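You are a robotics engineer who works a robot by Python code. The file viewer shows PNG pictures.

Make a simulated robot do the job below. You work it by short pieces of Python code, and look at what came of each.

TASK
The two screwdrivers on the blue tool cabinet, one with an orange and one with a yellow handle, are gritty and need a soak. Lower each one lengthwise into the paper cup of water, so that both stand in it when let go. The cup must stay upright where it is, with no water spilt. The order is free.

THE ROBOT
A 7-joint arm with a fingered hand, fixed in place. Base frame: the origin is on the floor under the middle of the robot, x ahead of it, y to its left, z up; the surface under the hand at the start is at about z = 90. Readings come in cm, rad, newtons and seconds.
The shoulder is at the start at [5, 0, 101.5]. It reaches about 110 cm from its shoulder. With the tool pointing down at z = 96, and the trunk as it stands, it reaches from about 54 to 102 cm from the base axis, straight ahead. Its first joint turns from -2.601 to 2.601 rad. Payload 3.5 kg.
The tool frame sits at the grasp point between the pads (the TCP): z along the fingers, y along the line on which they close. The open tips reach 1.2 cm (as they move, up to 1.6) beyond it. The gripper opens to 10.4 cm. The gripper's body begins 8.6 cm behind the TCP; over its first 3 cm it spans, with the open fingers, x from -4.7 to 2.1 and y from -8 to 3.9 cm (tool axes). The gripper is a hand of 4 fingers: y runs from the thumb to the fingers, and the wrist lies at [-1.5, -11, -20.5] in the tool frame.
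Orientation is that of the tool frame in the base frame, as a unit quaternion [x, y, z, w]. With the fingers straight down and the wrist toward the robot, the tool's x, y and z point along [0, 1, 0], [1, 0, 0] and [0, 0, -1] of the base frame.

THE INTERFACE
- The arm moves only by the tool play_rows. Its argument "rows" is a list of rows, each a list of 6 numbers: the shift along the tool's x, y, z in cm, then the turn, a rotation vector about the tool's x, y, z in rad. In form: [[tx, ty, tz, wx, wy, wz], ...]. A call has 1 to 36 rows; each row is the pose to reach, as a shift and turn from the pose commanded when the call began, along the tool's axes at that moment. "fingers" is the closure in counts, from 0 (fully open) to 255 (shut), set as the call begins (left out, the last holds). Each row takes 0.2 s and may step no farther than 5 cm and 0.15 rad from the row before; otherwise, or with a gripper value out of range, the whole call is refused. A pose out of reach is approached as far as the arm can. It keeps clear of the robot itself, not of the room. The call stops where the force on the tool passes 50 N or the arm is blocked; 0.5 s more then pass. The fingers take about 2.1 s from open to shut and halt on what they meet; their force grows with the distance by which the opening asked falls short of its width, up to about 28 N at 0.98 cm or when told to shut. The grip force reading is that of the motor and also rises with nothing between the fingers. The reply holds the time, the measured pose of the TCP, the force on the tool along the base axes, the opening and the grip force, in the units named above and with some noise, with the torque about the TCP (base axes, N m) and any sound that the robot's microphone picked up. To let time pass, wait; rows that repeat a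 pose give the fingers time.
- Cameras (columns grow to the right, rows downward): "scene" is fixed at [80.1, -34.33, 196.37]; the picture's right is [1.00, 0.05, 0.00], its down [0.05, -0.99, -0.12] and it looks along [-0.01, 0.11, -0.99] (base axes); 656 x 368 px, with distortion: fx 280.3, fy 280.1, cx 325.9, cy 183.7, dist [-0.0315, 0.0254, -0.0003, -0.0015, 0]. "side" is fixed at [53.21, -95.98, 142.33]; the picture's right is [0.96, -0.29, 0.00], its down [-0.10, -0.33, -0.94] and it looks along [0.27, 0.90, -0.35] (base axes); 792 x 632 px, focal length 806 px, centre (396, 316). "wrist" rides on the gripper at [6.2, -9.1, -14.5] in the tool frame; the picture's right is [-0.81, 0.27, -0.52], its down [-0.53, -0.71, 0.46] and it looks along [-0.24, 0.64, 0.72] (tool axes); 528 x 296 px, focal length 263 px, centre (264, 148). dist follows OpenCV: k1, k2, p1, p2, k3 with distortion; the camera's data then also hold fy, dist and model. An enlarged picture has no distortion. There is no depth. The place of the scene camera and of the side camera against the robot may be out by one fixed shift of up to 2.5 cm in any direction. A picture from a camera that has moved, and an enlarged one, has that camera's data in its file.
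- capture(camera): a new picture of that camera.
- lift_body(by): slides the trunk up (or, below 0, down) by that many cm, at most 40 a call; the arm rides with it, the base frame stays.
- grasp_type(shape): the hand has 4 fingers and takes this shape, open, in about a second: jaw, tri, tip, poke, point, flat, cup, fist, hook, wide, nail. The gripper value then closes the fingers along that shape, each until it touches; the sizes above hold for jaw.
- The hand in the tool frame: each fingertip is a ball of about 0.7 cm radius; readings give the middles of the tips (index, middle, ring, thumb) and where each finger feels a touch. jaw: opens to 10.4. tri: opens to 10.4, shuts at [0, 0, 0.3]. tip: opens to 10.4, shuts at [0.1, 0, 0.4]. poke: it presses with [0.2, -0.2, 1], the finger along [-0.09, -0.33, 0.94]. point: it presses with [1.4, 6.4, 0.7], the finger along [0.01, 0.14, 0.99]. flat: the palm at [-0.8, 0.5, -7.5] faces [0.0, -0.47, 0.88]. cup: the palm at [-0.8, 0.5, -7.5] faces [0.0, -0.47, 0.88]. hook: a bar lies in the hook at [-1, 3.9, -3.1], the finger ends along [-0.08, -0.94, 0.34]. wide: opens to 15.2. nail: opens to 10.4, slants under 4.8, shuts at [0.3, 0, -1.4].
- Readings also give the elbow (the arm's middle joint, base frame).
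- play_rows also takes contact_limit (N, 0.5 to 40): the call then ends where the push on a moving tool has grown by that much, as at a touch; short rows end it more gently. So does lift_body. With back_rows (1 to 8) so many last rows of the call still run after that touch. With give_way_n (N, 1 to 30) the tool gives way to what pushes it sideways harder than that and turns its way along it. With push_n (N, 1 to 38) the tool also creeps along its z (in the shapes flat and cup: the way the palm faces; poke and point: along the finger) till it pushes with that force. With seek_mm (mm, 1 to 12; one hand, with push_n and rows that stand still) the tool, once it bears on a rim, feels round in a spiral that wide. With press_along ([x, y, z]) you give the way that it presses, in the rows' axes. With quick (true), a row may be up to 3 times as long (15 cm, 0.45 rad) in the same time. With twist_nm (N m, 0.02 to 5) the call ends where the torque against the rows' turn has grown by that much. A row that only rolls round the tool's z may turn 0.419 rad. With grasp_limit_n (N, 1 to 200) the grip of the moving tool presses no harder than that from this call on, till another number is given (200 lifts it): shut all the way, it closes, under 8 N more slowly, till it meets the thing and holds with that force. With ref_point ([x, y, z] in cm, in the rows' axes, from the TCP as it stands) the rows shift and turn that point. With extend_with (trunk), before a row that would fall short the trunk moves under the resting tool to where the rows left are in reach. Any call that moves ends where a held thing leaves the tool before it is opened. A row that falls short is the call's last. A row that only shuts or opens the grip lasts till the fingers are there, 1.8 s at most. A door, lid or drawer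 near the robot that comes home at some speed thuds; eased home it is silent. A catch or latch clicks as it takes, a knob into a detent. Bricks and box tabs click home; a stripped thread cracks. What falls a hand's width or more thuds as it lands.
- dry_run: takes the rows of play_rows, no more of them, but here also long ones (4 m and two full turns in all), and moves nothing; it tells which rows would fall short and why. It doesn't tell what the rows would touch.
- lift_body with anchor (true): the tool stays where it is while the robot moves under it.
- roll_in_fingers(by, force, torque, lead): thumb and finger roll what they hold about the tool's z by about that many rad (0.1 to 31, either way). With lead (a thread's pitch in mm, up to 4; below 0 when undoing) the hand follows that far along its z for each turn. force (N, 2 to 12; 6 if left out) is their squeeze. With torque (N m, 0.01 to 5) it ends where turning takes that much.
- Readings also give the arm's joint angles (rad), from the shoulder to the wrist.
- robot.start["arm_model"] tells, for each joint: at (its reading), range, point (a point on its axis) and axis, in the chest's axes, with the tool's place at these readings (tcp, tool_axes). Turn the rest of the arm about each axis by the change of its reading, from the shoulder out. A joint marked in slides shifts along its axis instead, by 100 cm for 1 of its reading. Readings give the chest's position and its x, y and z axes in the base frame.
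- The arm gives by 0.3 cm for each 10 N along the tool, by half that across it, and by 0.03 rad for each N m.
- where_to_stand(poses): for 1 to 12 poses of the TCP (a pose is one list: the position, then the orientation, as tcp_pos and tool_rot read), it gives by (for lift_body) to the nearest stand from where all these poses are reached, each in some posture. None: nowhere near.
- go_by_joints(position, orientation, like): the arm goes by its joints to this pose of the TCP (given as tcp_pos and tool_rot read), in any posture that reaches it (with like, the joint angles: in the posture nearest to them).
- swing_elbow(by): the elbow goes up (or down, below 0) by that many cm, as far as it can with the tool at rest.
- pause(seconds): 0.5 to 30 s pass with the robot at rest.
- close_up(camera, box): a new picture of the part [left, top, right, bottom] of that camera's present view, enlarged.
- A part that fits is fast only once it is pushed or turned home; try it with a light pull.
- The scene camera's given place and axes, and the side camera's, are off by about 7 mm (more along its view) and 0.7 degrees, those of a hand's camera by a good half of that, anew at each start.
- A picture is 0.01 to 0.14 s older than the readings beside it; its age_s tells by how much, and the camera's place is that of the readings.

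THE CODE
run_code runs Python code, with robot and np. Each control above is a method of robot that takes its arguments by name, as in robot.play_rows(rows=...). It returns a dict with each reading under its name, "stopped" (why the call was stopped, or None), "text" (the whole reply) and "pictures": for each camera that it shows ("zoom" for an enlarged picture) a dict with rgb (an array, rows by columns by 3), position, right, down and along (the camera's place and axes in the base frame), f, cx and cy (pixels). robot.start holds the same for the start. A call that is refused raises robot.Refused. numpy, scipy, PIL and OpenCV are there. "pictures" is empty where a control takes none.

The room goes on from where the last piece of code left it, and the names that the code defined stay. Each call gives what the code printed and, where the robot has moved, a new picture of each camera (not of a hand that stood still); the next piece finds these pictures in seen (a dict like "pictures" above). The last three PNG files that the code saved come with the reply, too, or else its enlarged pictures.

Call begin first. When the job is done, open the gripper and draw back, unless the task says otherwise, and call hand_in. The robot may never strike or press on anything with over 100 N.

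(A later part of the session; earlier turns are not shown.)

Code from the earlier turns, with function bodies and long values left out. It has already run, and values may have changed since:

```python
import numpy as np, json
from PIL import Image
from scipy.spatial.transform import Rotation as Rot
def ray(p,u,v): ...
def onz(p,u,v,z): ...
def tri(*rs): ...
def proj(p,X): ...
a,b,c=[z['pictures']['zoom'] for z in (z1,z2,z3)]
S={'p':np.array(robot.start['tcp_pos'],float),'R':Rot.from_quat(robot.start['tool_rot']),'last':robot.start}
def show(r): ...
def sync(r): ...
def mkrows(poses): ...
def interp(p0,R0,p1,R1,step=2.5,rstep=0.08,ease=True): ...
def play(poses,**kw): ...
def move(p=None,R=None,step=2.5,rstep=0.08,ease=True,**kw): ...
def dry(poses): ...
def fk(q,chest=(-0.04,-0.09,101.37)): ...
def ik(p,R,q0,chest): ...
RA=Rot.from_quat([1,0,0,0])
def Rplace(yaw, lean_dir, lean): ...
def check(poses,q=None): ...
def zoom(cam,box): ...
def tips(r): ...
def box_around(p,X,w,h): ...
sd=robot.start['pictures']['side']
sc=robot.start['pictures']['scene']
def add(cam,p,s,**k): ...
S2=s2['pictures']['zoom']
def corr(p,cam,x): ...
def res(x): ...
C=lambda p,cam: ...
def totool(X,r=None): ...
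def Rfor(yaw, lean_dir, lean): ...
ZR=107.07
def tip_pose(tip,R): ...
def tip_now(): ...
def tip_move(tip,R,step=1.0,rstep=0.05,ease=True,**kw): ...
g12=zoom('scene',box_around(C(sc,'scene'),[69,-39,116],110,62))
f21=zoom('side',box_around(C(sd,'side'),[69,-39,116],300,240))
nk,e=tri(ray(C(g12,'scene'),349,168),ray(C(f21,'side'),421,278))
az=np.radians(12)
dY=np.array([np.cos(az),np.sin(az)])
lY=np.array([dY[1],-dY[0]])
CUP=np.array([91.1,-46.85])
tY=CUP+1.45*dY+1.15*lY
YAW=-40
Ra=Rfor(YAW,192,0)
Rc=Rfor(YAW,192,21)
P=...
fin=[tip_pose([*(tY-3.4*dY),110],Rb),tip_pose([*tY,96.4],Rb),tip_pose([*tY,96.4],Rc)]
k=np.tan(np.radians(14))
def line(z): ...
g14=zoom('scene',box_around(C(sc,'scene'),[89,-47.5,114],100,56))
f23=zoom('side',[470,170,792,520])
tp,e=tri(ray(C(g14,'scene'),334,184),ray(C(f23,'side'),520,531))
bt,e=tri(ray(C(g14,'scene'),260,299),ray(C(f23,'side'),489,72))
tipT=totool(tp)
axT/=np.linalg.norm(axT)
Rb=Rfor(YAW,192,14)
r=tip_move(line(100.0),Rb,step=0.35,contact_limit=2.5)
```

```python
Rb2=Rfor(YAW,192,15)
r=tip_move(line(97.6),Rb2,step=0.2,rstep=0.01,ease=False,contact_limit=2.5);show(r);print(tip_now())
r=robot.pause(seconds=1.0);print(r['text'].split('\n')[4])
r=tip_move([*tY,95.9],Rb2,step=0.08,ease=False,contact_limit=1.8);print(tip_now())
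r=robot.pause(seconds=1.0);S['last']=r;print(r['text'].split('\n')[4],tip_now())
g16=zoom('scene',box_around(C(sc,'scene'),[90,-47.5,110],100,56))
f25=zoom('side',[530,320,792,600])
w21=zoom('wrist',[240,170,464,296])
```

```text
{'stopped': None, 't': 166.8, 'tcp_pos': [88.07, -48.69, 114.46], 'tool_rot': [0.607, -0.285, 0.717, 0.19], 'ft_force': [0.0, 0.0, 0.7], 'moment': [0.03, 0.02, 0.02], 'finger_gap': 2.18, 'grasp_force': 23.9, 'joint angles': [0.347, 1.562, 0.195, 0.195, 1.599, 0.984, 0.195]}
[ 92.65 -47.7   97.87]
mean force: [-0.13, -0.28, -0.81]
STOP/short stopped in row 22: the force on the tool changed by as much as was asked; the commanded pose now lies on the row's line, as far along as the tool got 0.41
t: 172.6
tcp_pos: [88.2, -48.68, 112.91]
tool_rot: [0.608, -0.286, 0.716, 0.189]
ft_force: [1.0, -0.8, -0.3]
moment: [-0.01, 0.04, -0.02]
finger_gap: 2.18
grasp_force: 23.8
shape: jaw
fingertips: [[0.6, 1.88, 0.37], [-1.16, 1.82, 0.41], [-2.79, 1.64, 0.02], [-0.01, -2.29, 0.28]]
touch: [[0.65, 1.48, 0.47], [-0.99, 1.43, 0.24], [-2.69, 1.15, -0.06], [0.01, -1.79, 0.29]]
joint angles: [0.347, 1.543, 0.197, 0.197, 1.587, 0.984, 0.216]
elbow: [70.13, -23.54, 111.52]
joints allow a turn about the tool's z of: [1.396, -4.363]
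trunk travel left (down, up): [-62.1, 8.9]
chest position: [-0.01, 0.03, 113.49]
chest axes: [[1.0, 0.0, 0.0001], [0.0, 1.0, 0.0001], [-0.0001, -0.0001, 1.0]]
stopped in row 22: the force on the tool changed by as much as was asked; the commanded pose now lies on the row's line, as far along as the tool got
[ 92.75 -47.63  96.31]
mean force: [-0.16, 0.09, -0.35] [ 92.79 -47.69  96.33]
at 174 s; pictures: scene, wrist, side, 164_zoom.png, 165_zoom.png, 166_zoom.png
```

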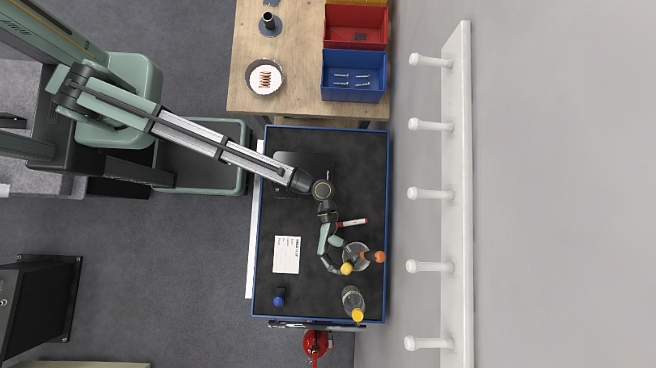

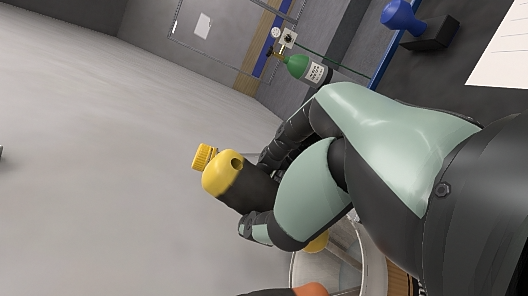

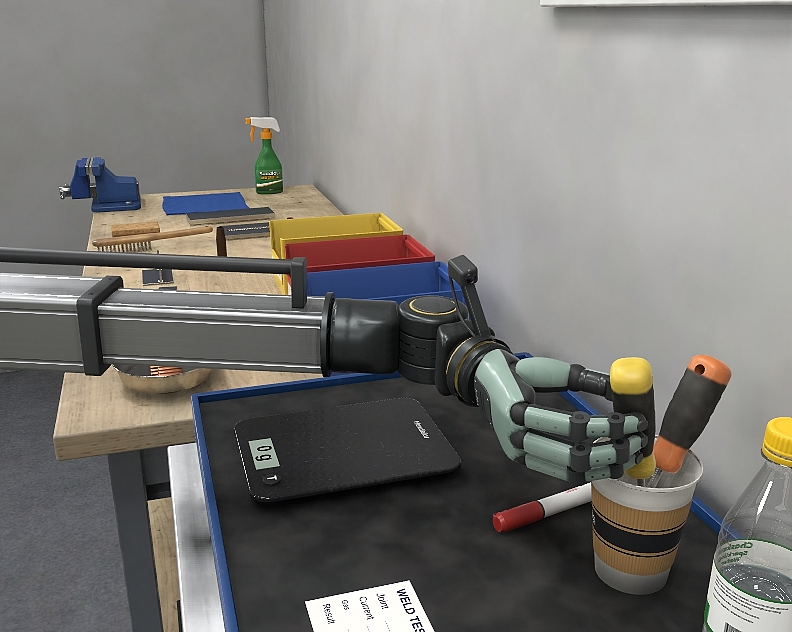

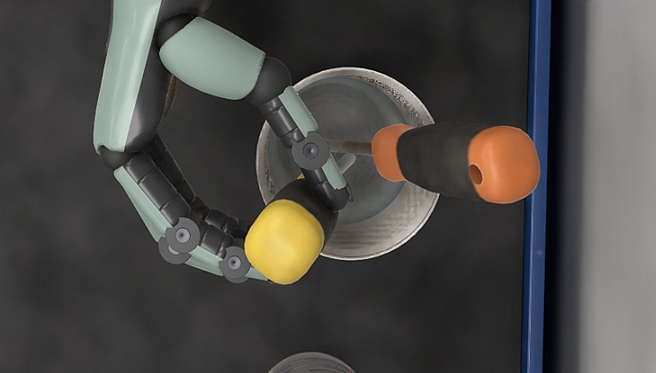

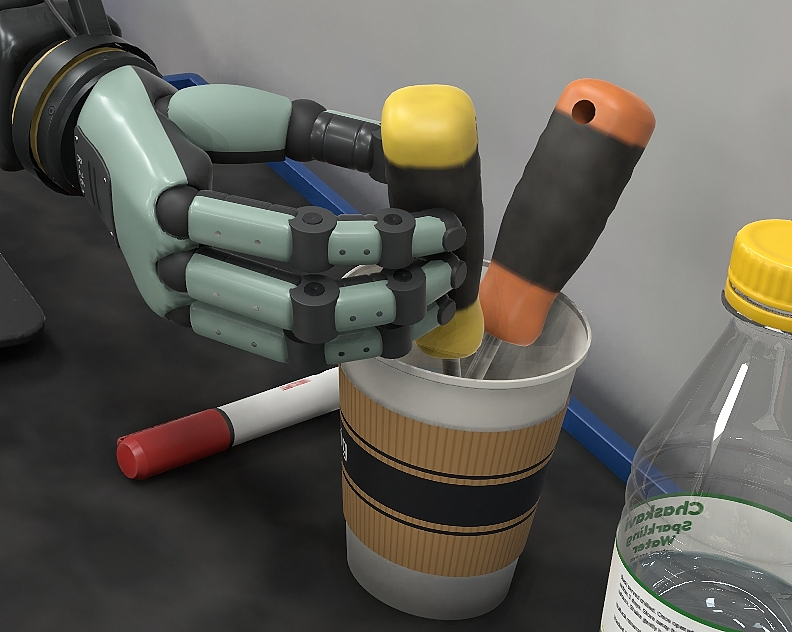

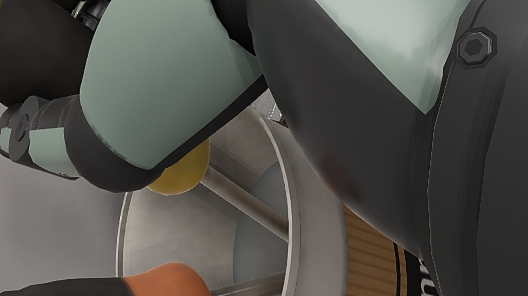

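```python
def clear(p,R):
    pts=[(-3.6,1.7,0),(-3.6,2.7,-2),(-3.8,3.3,-4.3),(-3.6,1.2,-0.3),(-3.8,2.2,-4.3),(-4.7,1.5,-8),(-4.7,-1,-9)]
    out=[]
    for x in pts:
        X=p+R.apply(x);out.append(round(float(np.hypot(np.linalg.norm(X[:2]-CUP)-4.5,X[2]-ZR)),1))
    return out
for L in (15,19,20,21):
    R=Rfor(YAW,192,L);p,_=tip_pose([*tY,96.35],R);A=R.apply(axT);X=np.array([*tY,96.35])+A*(ZR+0.4-96.35)/A[2]
    print(L,clear(p,R),'axis radial at rim',np.linalg.norm(X[:2]-CUP).round(2))
Rc=Rfor(YAW,192,19.5)
r=tip_move([*tY,96.4],Rc,step=0.1,rstep=0.01,ease=False);show(r);print(tip_now())
r=robot.pause(seconds=1.0);S['last']=r;print(r['text'].split('\n')[4],tip_now())
g17=zoom('scene',box_around(C(sc,'scene'),[90,-47.5,110],100,56))
f26=zoom('side',[530,320,792,600])
w22=zoom('wrist',[240,170,464,296])
```

```text
15 [2.1, 2.2, 3.3, 2.2, 2.7, 4.9, 5.2] axis radial at rim 1.91
19 [1.8, 2.5, 3.9, 1.7, 3.2, 5.5, 5.7] axis radial at rim 2.64
20 [1.7, 2.6, 4.1, 1.7, 3.4, 5.7, 5.9] axis radial at rim 2.84
21 [1.8, 2.8, 4.3, 1.6, 3.6, 5.9, 6.0] axis radial at rim 3.04
{'stopped': None, 't': 175.8, 'tcp_pos': [86.79, -48.87, 112.64], 'tool_rot': [0.578, -0.3, 0.737, 0.179], 'ft_force': [0.7, -0.2, 0.7], 'moment': [0.01, -0.04, 0.0], 'finger_gap': 2.17, 'grasp_force': 23.8, 'joint angles': [0.351, 1.536, 0.194, 0.194, 1.574, 0.988, 0.311]}
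[ 92.65 -47.74  96.47]
mean force: [0.58, 0.38, 0.02] [ 92.7  -47.7   96.51]
at 177 s; pictures: scene, wrist, side, 170_zoom.png, 171_zoom.png, 172_zoom.png
```

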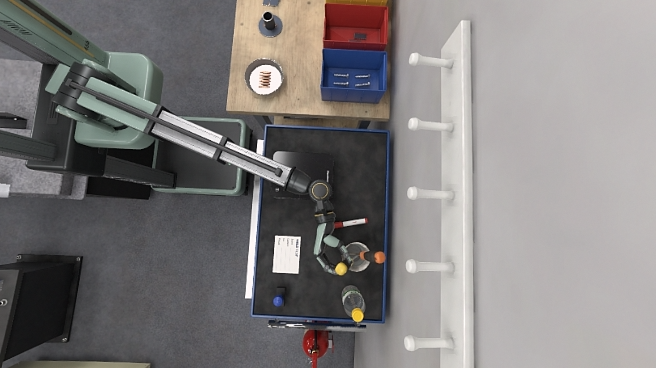

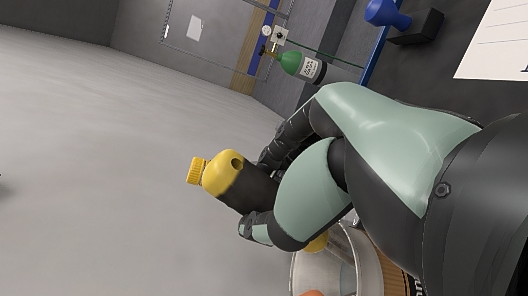

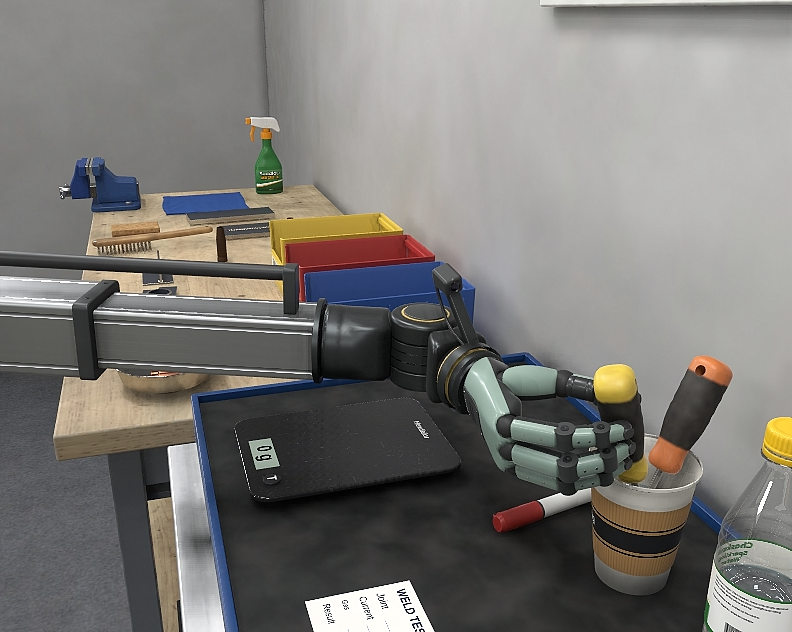

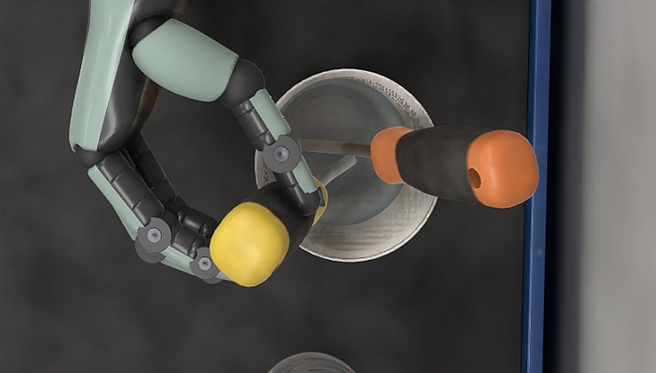

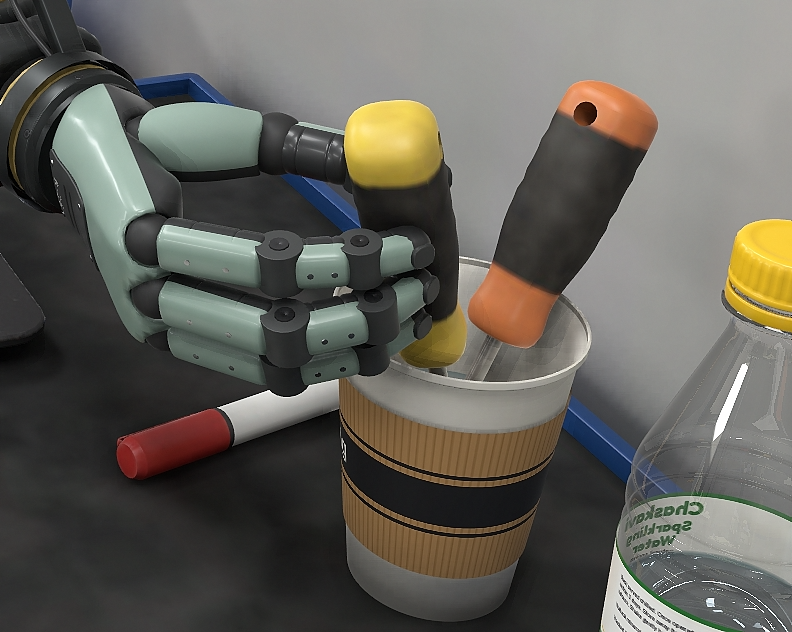

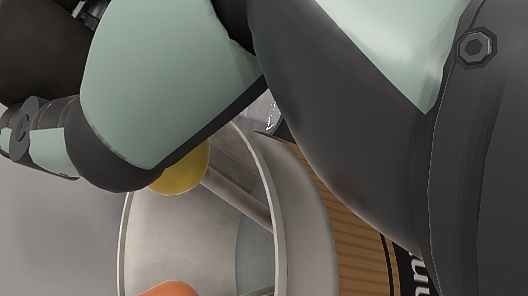

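```python
Rc=Rfor(YAW,192,19.0)
r=tip_move([*tY,96.25],Rc,step=0.08,rstep=0.005,ease=False);show(r);print(tip_now())
for fcount in (200,188,176,162,146):
    r=play([(S['p'],S['R'])]*3,fingers=fcount);print(fcount,r['finger_gap'],r['grasp_force'],r.get('touch'),r['ft_force'])
r=robot.pause(seconds=1.0);S['last']=r;print(r['text'])
g18=zoom('scene',box_around(C(sc,'scene'),[90,-47.5,110],100,56))
f27=zoom('side',[530,320,792,600])
```

```text
{'stopped': None, 't': 177.3, 'tcp_pos': [87.06, -48.9, 112.66], 'tool_rot': [0.581, -0.299, 0.735, 0.179], 'ft_force': [0.8, 1.2, -0.2], 'moment': [0.01, -0.06, 0.04], 'finger_gap': 2.17, 'grasp_force': 23.8, 'joint angles': [0.351, 1.536, 0.194, 0.194, 1.578, 0.988, 0.304]}
[ 92.81 -47.74  96.45]
200 2.5 6.8 [[0.57, 1.51, 0.4], [-1.03, 1.4, 0.37], [-2.61, 1.12, -0.02], [-0.01, -1.81, 0.37]] [-0.3, 0.1, -0.1]
188 2.79 0.0 [[0.71, 1.54, 0.34], None, None, [0.05, -1.78, 0.38]] [0.6, -0.7, 0.3]
176 3.01 0.1 None [0.2, 0.6, -0.7]
162 3.8 0.1 None [-0.8, -0.9, -0.5]
146 4.46 0.0 None [0.2, -0.5, -0.6]
t: 183.7
tcp_pos: [87.11, -48.98, 112.59]
tool_rot: [0.582, -0.299, 0.734, 0.18]
ft_force: [-0.3, 0.4, 0.1]
mean force: [0.05, 0.13, -0.21]
moment: [0.0, -0.02, 0.02]
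finger_gap: 4.46
grasp_force: 0.0
shape: jaw
fingertips: [[0.59, 2.87, 0.34], [-1.19, 3.06, 0.37], [-2.8, 2.86, 0.01], [0.03, -2.96, 0.34]]
joint angles: [0.351, 1.536, 0.194, 0.194, 1.578, 0.988, 0.302]
elbow: [69.59, -23.71, 111.27]
trunk travel left (down, up): [-62.1, 8.9]
chest position: [-0.01, 0.03, 113.49]
chest axes: [[1.0, 0.0, 0.0001], [0.0, 1.0, 0.0001], [-0.0001, -0.0001, 1.0]]
at 184 s; pictures: scene, wrist, side, 181_zoom.png, 182_zoom.png
```

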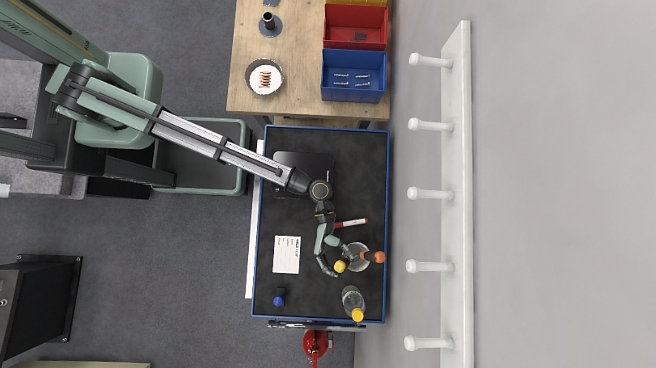

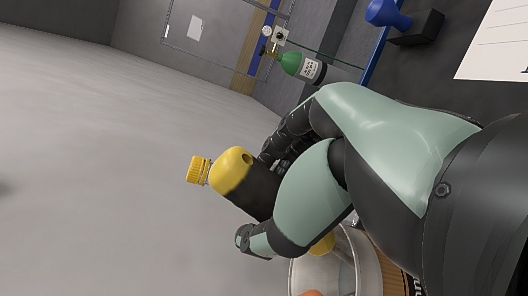

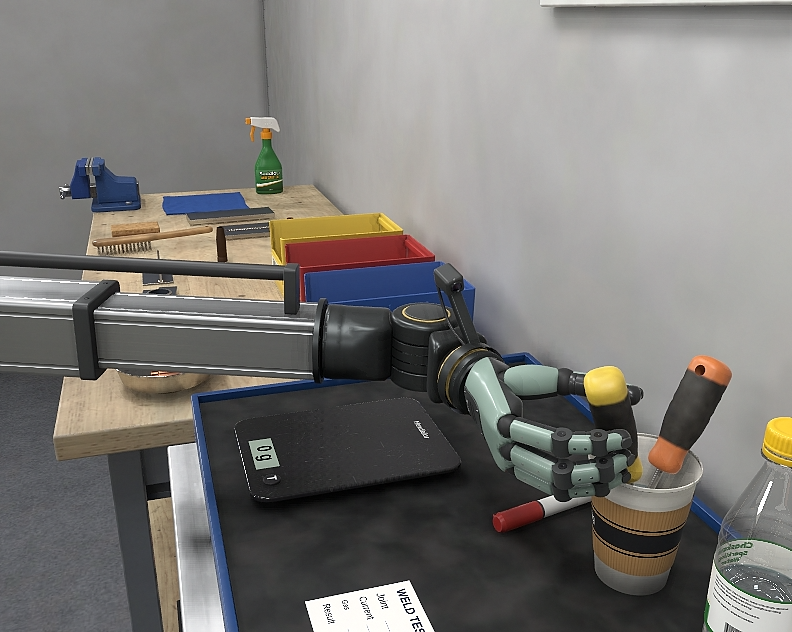

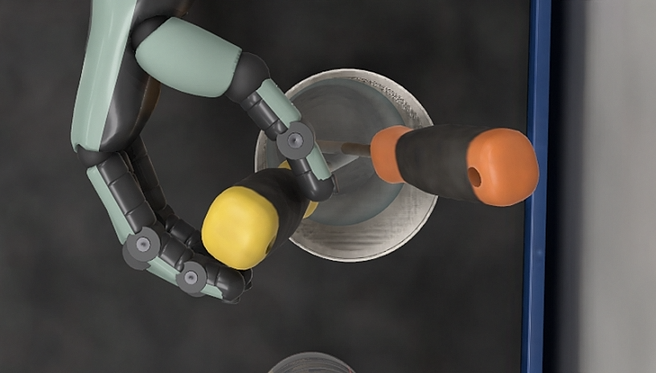

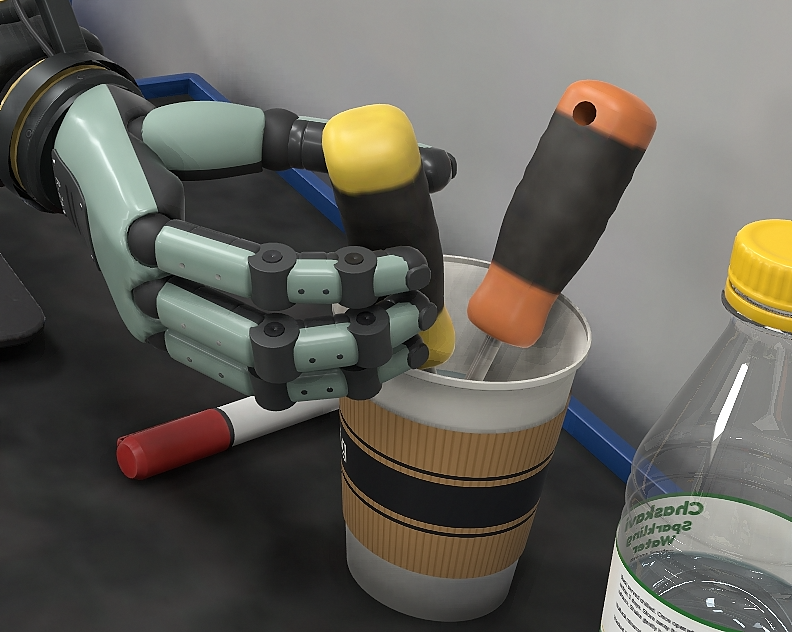

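```python
for fcount in (125,100):
    r=play([(S['p'],S['R'])]*3,fingers=fcount);print(fcount,r['finger_gap'],r.get('touch'))
zt=S['R'].apply([0,0,1]);h=np.array([zt[0],zt[1],0]);h/=np.linalg.norm(h);print(zt,h)
r=move(S['p']-3*h+[0,0,0.3],step=0.35,contact_limit=2.5);show(r);print(r.get('touch'))
r=move(S['p']-5*h+[0,0,1.5],step=0.6,contact_limit=3);show(r);print(r.get('touch'))
g19=zoom('scene',box_around(C(sc,'scene'),[90,-47.5,110],100,56))
f28=zoom('side',[530,320,792,600])
```

```text
125 5.11 None
100 6.11 None
[ 0.75 -0.64  0.14] [ 0.76 -0.65  0.  ]
{'stopped': None, 't': 189.1, 'tcp_pos': [84.84, -47.01, 112.75], 'tool_rot': [0.582, -0.299, 0.734, 0.18], 'ft_force': [0.4, 0.2, -0.3], 'moment': [0.01, 0.02, -0.03], 'finger_gap': 6.11, 'grasp_force': 0.0, 'joint angles': [0.339, 1.536, 0.18, 0.18, 1.578, 1.0, 0.3]}
None
{'stopped': None, 't': 192.0, 'tcp_pos': [80.95, -43.71, 114.54], 'tool_rot': [0.582, -0.299, 0.734, 0.18], 'ft_force': [0.5, -0.5, 0.6], 'moment': [0.0, 0.05, 0.01], 'finger_gap': 6.11, 'grasp_force': 0.0, 'joint angles': [0.312, 1.557, 0.157, 0.157, 1.592, 1.026, 0.276]}
None
at 192 s; pictures: scene, wrist, side, 188_zoom.png, 189_zoom.png
```

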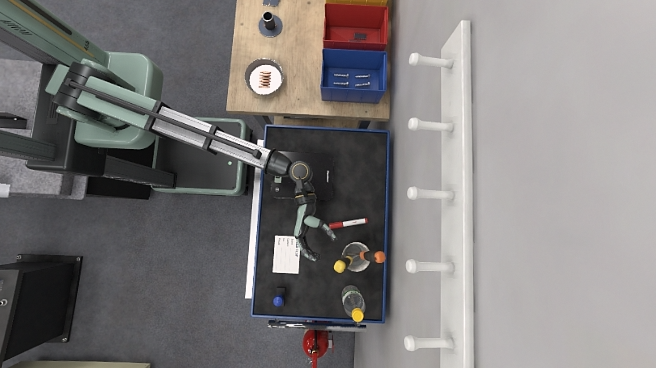

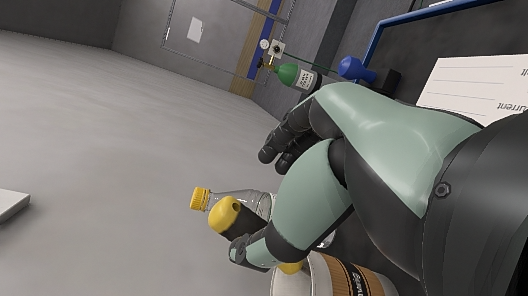

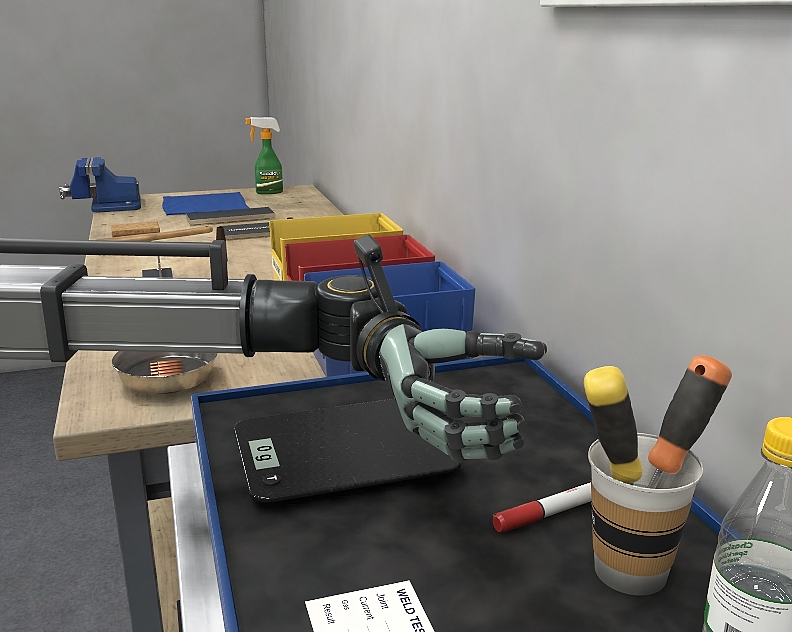

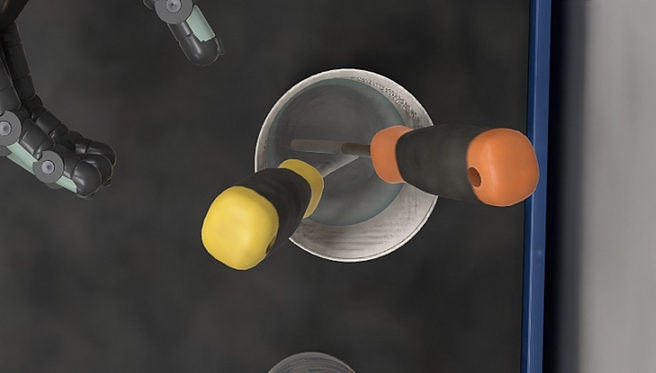

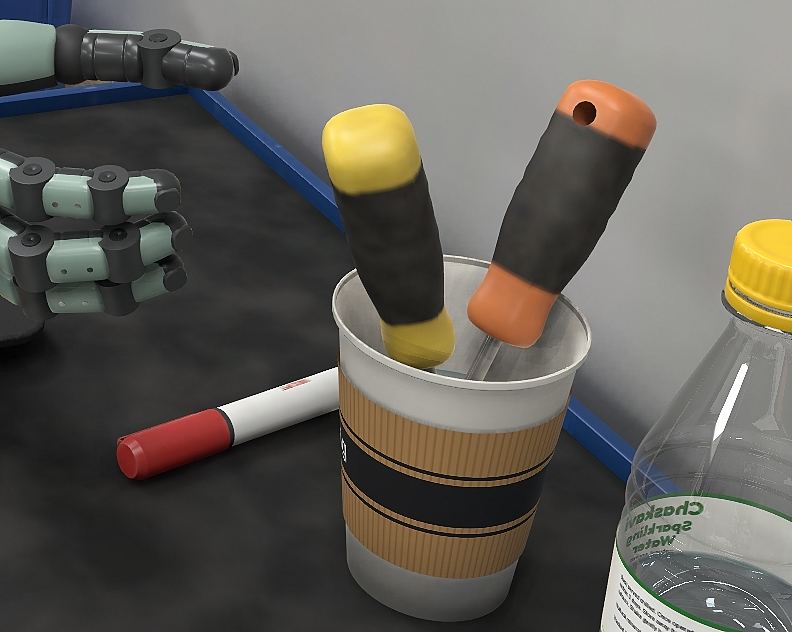

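```python
r=move([76,-38,122],step=1.2)
P=interp(S['p'],S['R'],np.array([72,-22,130.]),Rot.from_euler('z',10,degrees=True)*RA,2.0,0.08);check(P)
r=play(P,fingers=0);show(r)
r=robot.pause(seconds=8);S['last']=r;print(r['text'])
e1=zoom('scene',[315,233,397,279]);e2=zoom('side',[550,400,792,632]);e3=zoom('scene',[250,180,400,330]);e4=zoom('side',[530,320,792,600])
Image.fromarray(np.vstack([np.hstack([S2['rgb'],e1['rgb']]),np.hstack([a['rgb'],e3['rgb']])])).save('cmp_top.png')
Image.fromarray(np.hstack([c['rgb'],e2['rgb']])).save('cmp_side.png')
Image.fromarray(e4['rgb']).save('final.png')
print('change since release (mean abs, cup area)',np.abs(e4['rgb'][60:,310:].astype(float)-f28['rgb'][60:,310:]).mean())
```

```text
qmin [ 0.18  1.68  0.11  0.11  1.68  1.03 -2.15] qmax [0.25 2.09 0.17 0.17 2.53 1.79 0.1 ] maxstep [0.   0.02 0.   0.   0.05 0.05 0.11] wrist zmin 120.71974874074563
{'stopped': None, 't': 201.8, 'tcp_pos': [72.07, -21.9, 130.01], 'tool_rot': [0.996, 0.085, 0.001, 0.0], 'ft_force': [-0.6, 0.3, -0.1], 'moment': [0.03, 0.01, -0.02], 'finger_gap': 10.27, 'grasp_force': 0.0, 'joint angles': [0.176, 2.091, 0.173, 0.173, 2.525, 1.791, -2.149]}
t: 209.8
tcp_pos: [72.06, -21.91, 130.01]
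tool_rot: [0.996, 0.085, 0.0, -0.001]
ft_force: [0.2, 0.5, -0.6]
mean force: [-0.01, -0.01, -0.08]
moment: [0.04, 0.02, 0.05]
finger_gap: 10.27
grasp_force: 0.1
shape: jaw
fingertips: [[0.56, 5.38, 0.38], [-1.13, 5.83, 0.38], [-2.74, 5.93, 0.05], [0.02, -6.0, 0.15]]
joint angles: [0.176, 2.091, 0.173, 0.173, 2.525, 1.791, -2.149]
elbow: [59.99, -9.82, 145.85]
trunk travel left (down, up): [-62.1, 8.9]
chest position: [-0.03, 0.06, 113.49]
chest axes: [[1.0, 0.0, 0.0002], [0.0, 1.0, -0.0002], [-0.0002, 0.0002, 1.0]]
change since release (mean abs, cup area) 3.2164180908994187
at 210 s; pictures: scene, wrist, side, cmp_top.png, cmp_side.png, final.png
```

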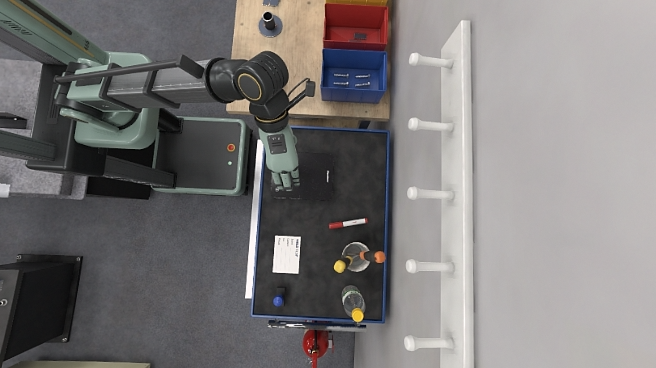

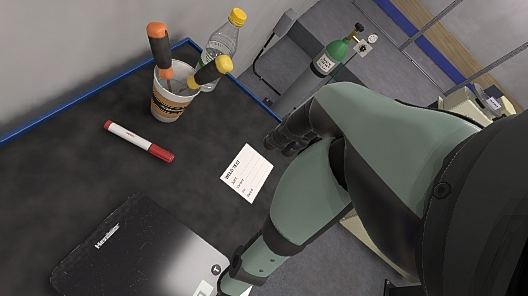

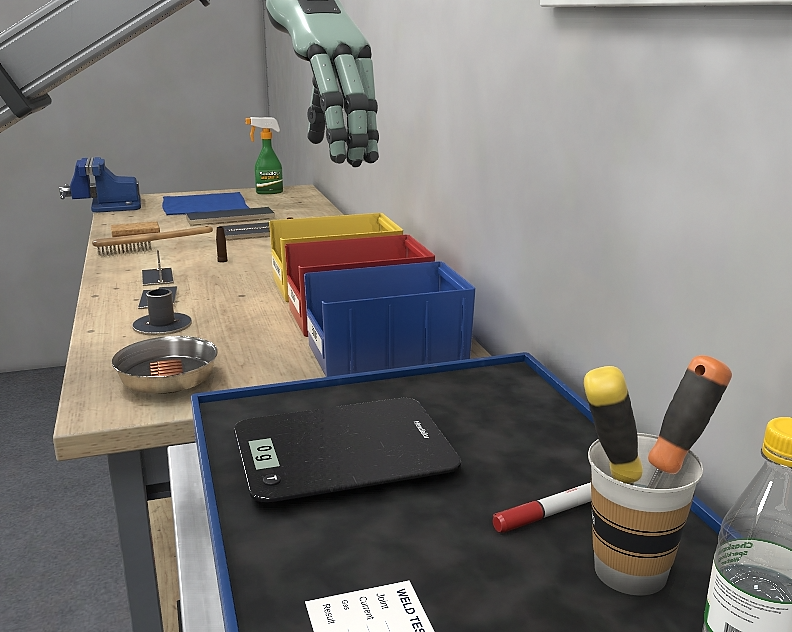

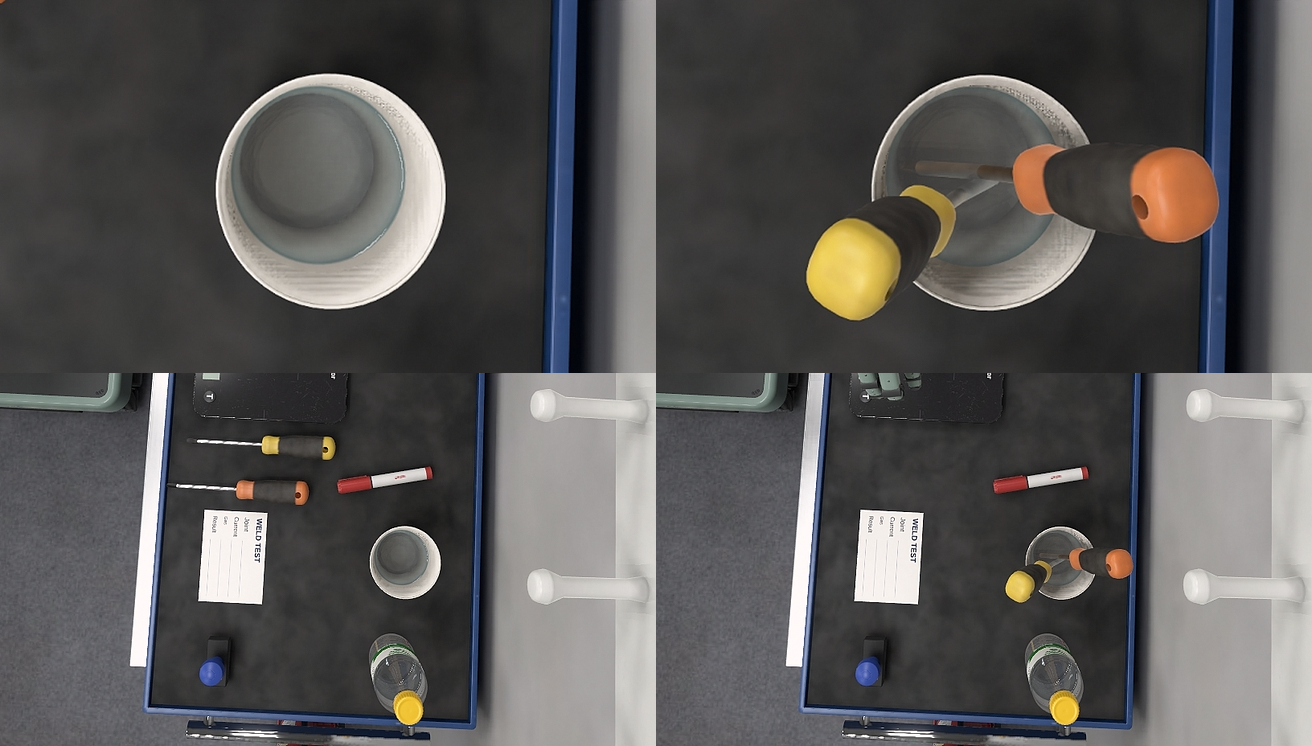

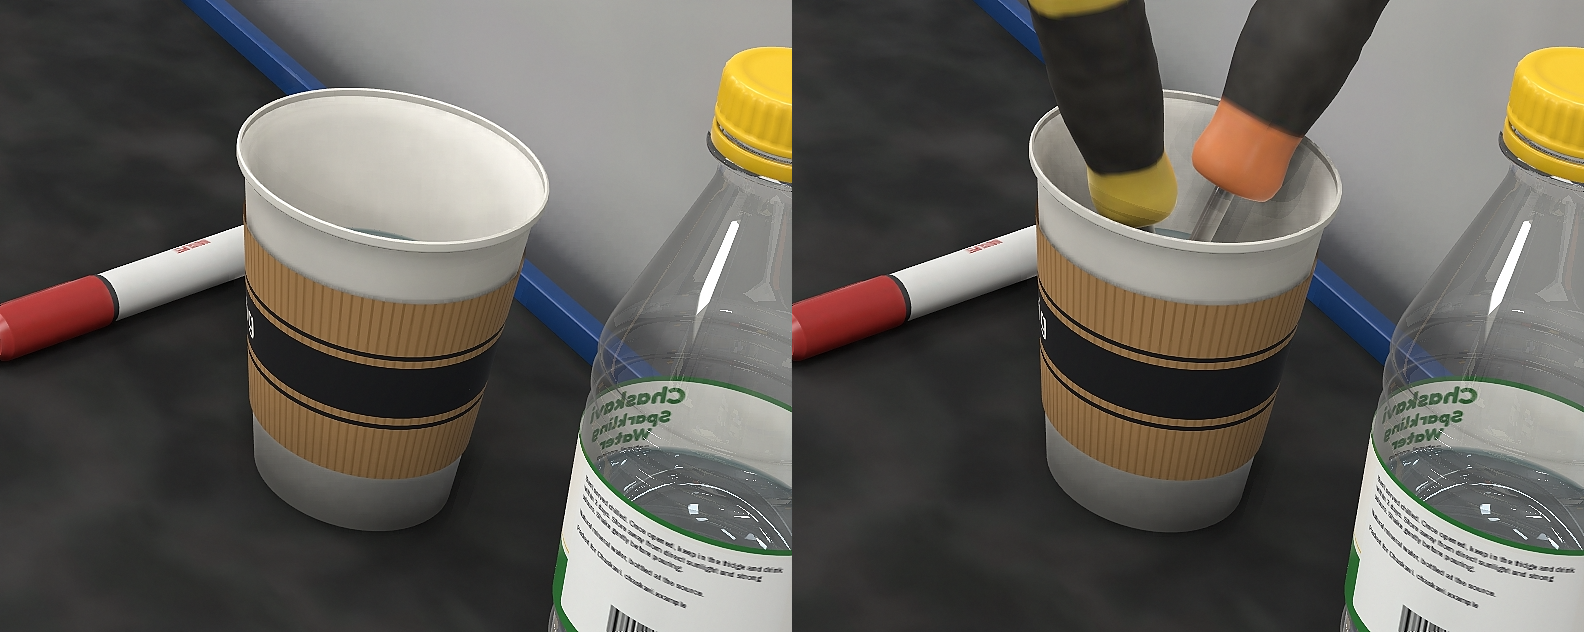

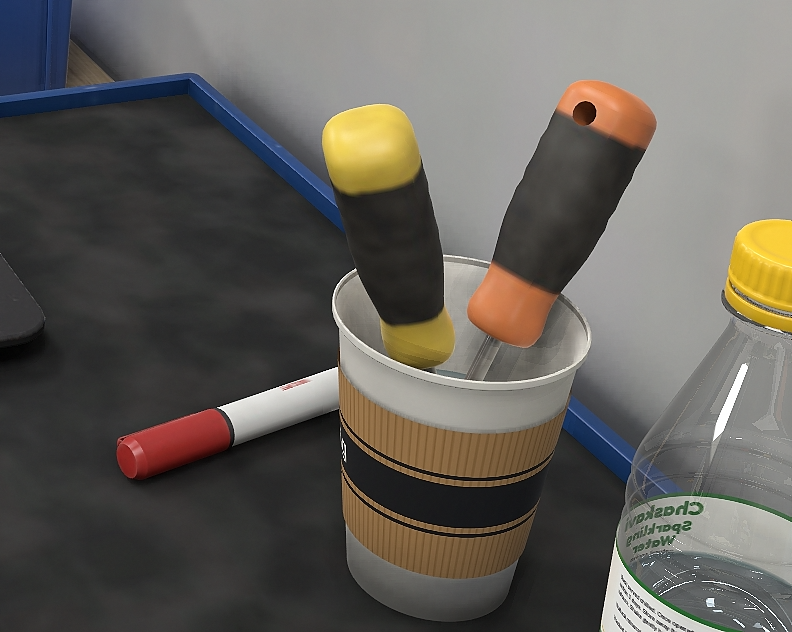

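Request:
hand_in()

```text
Handed in.
```

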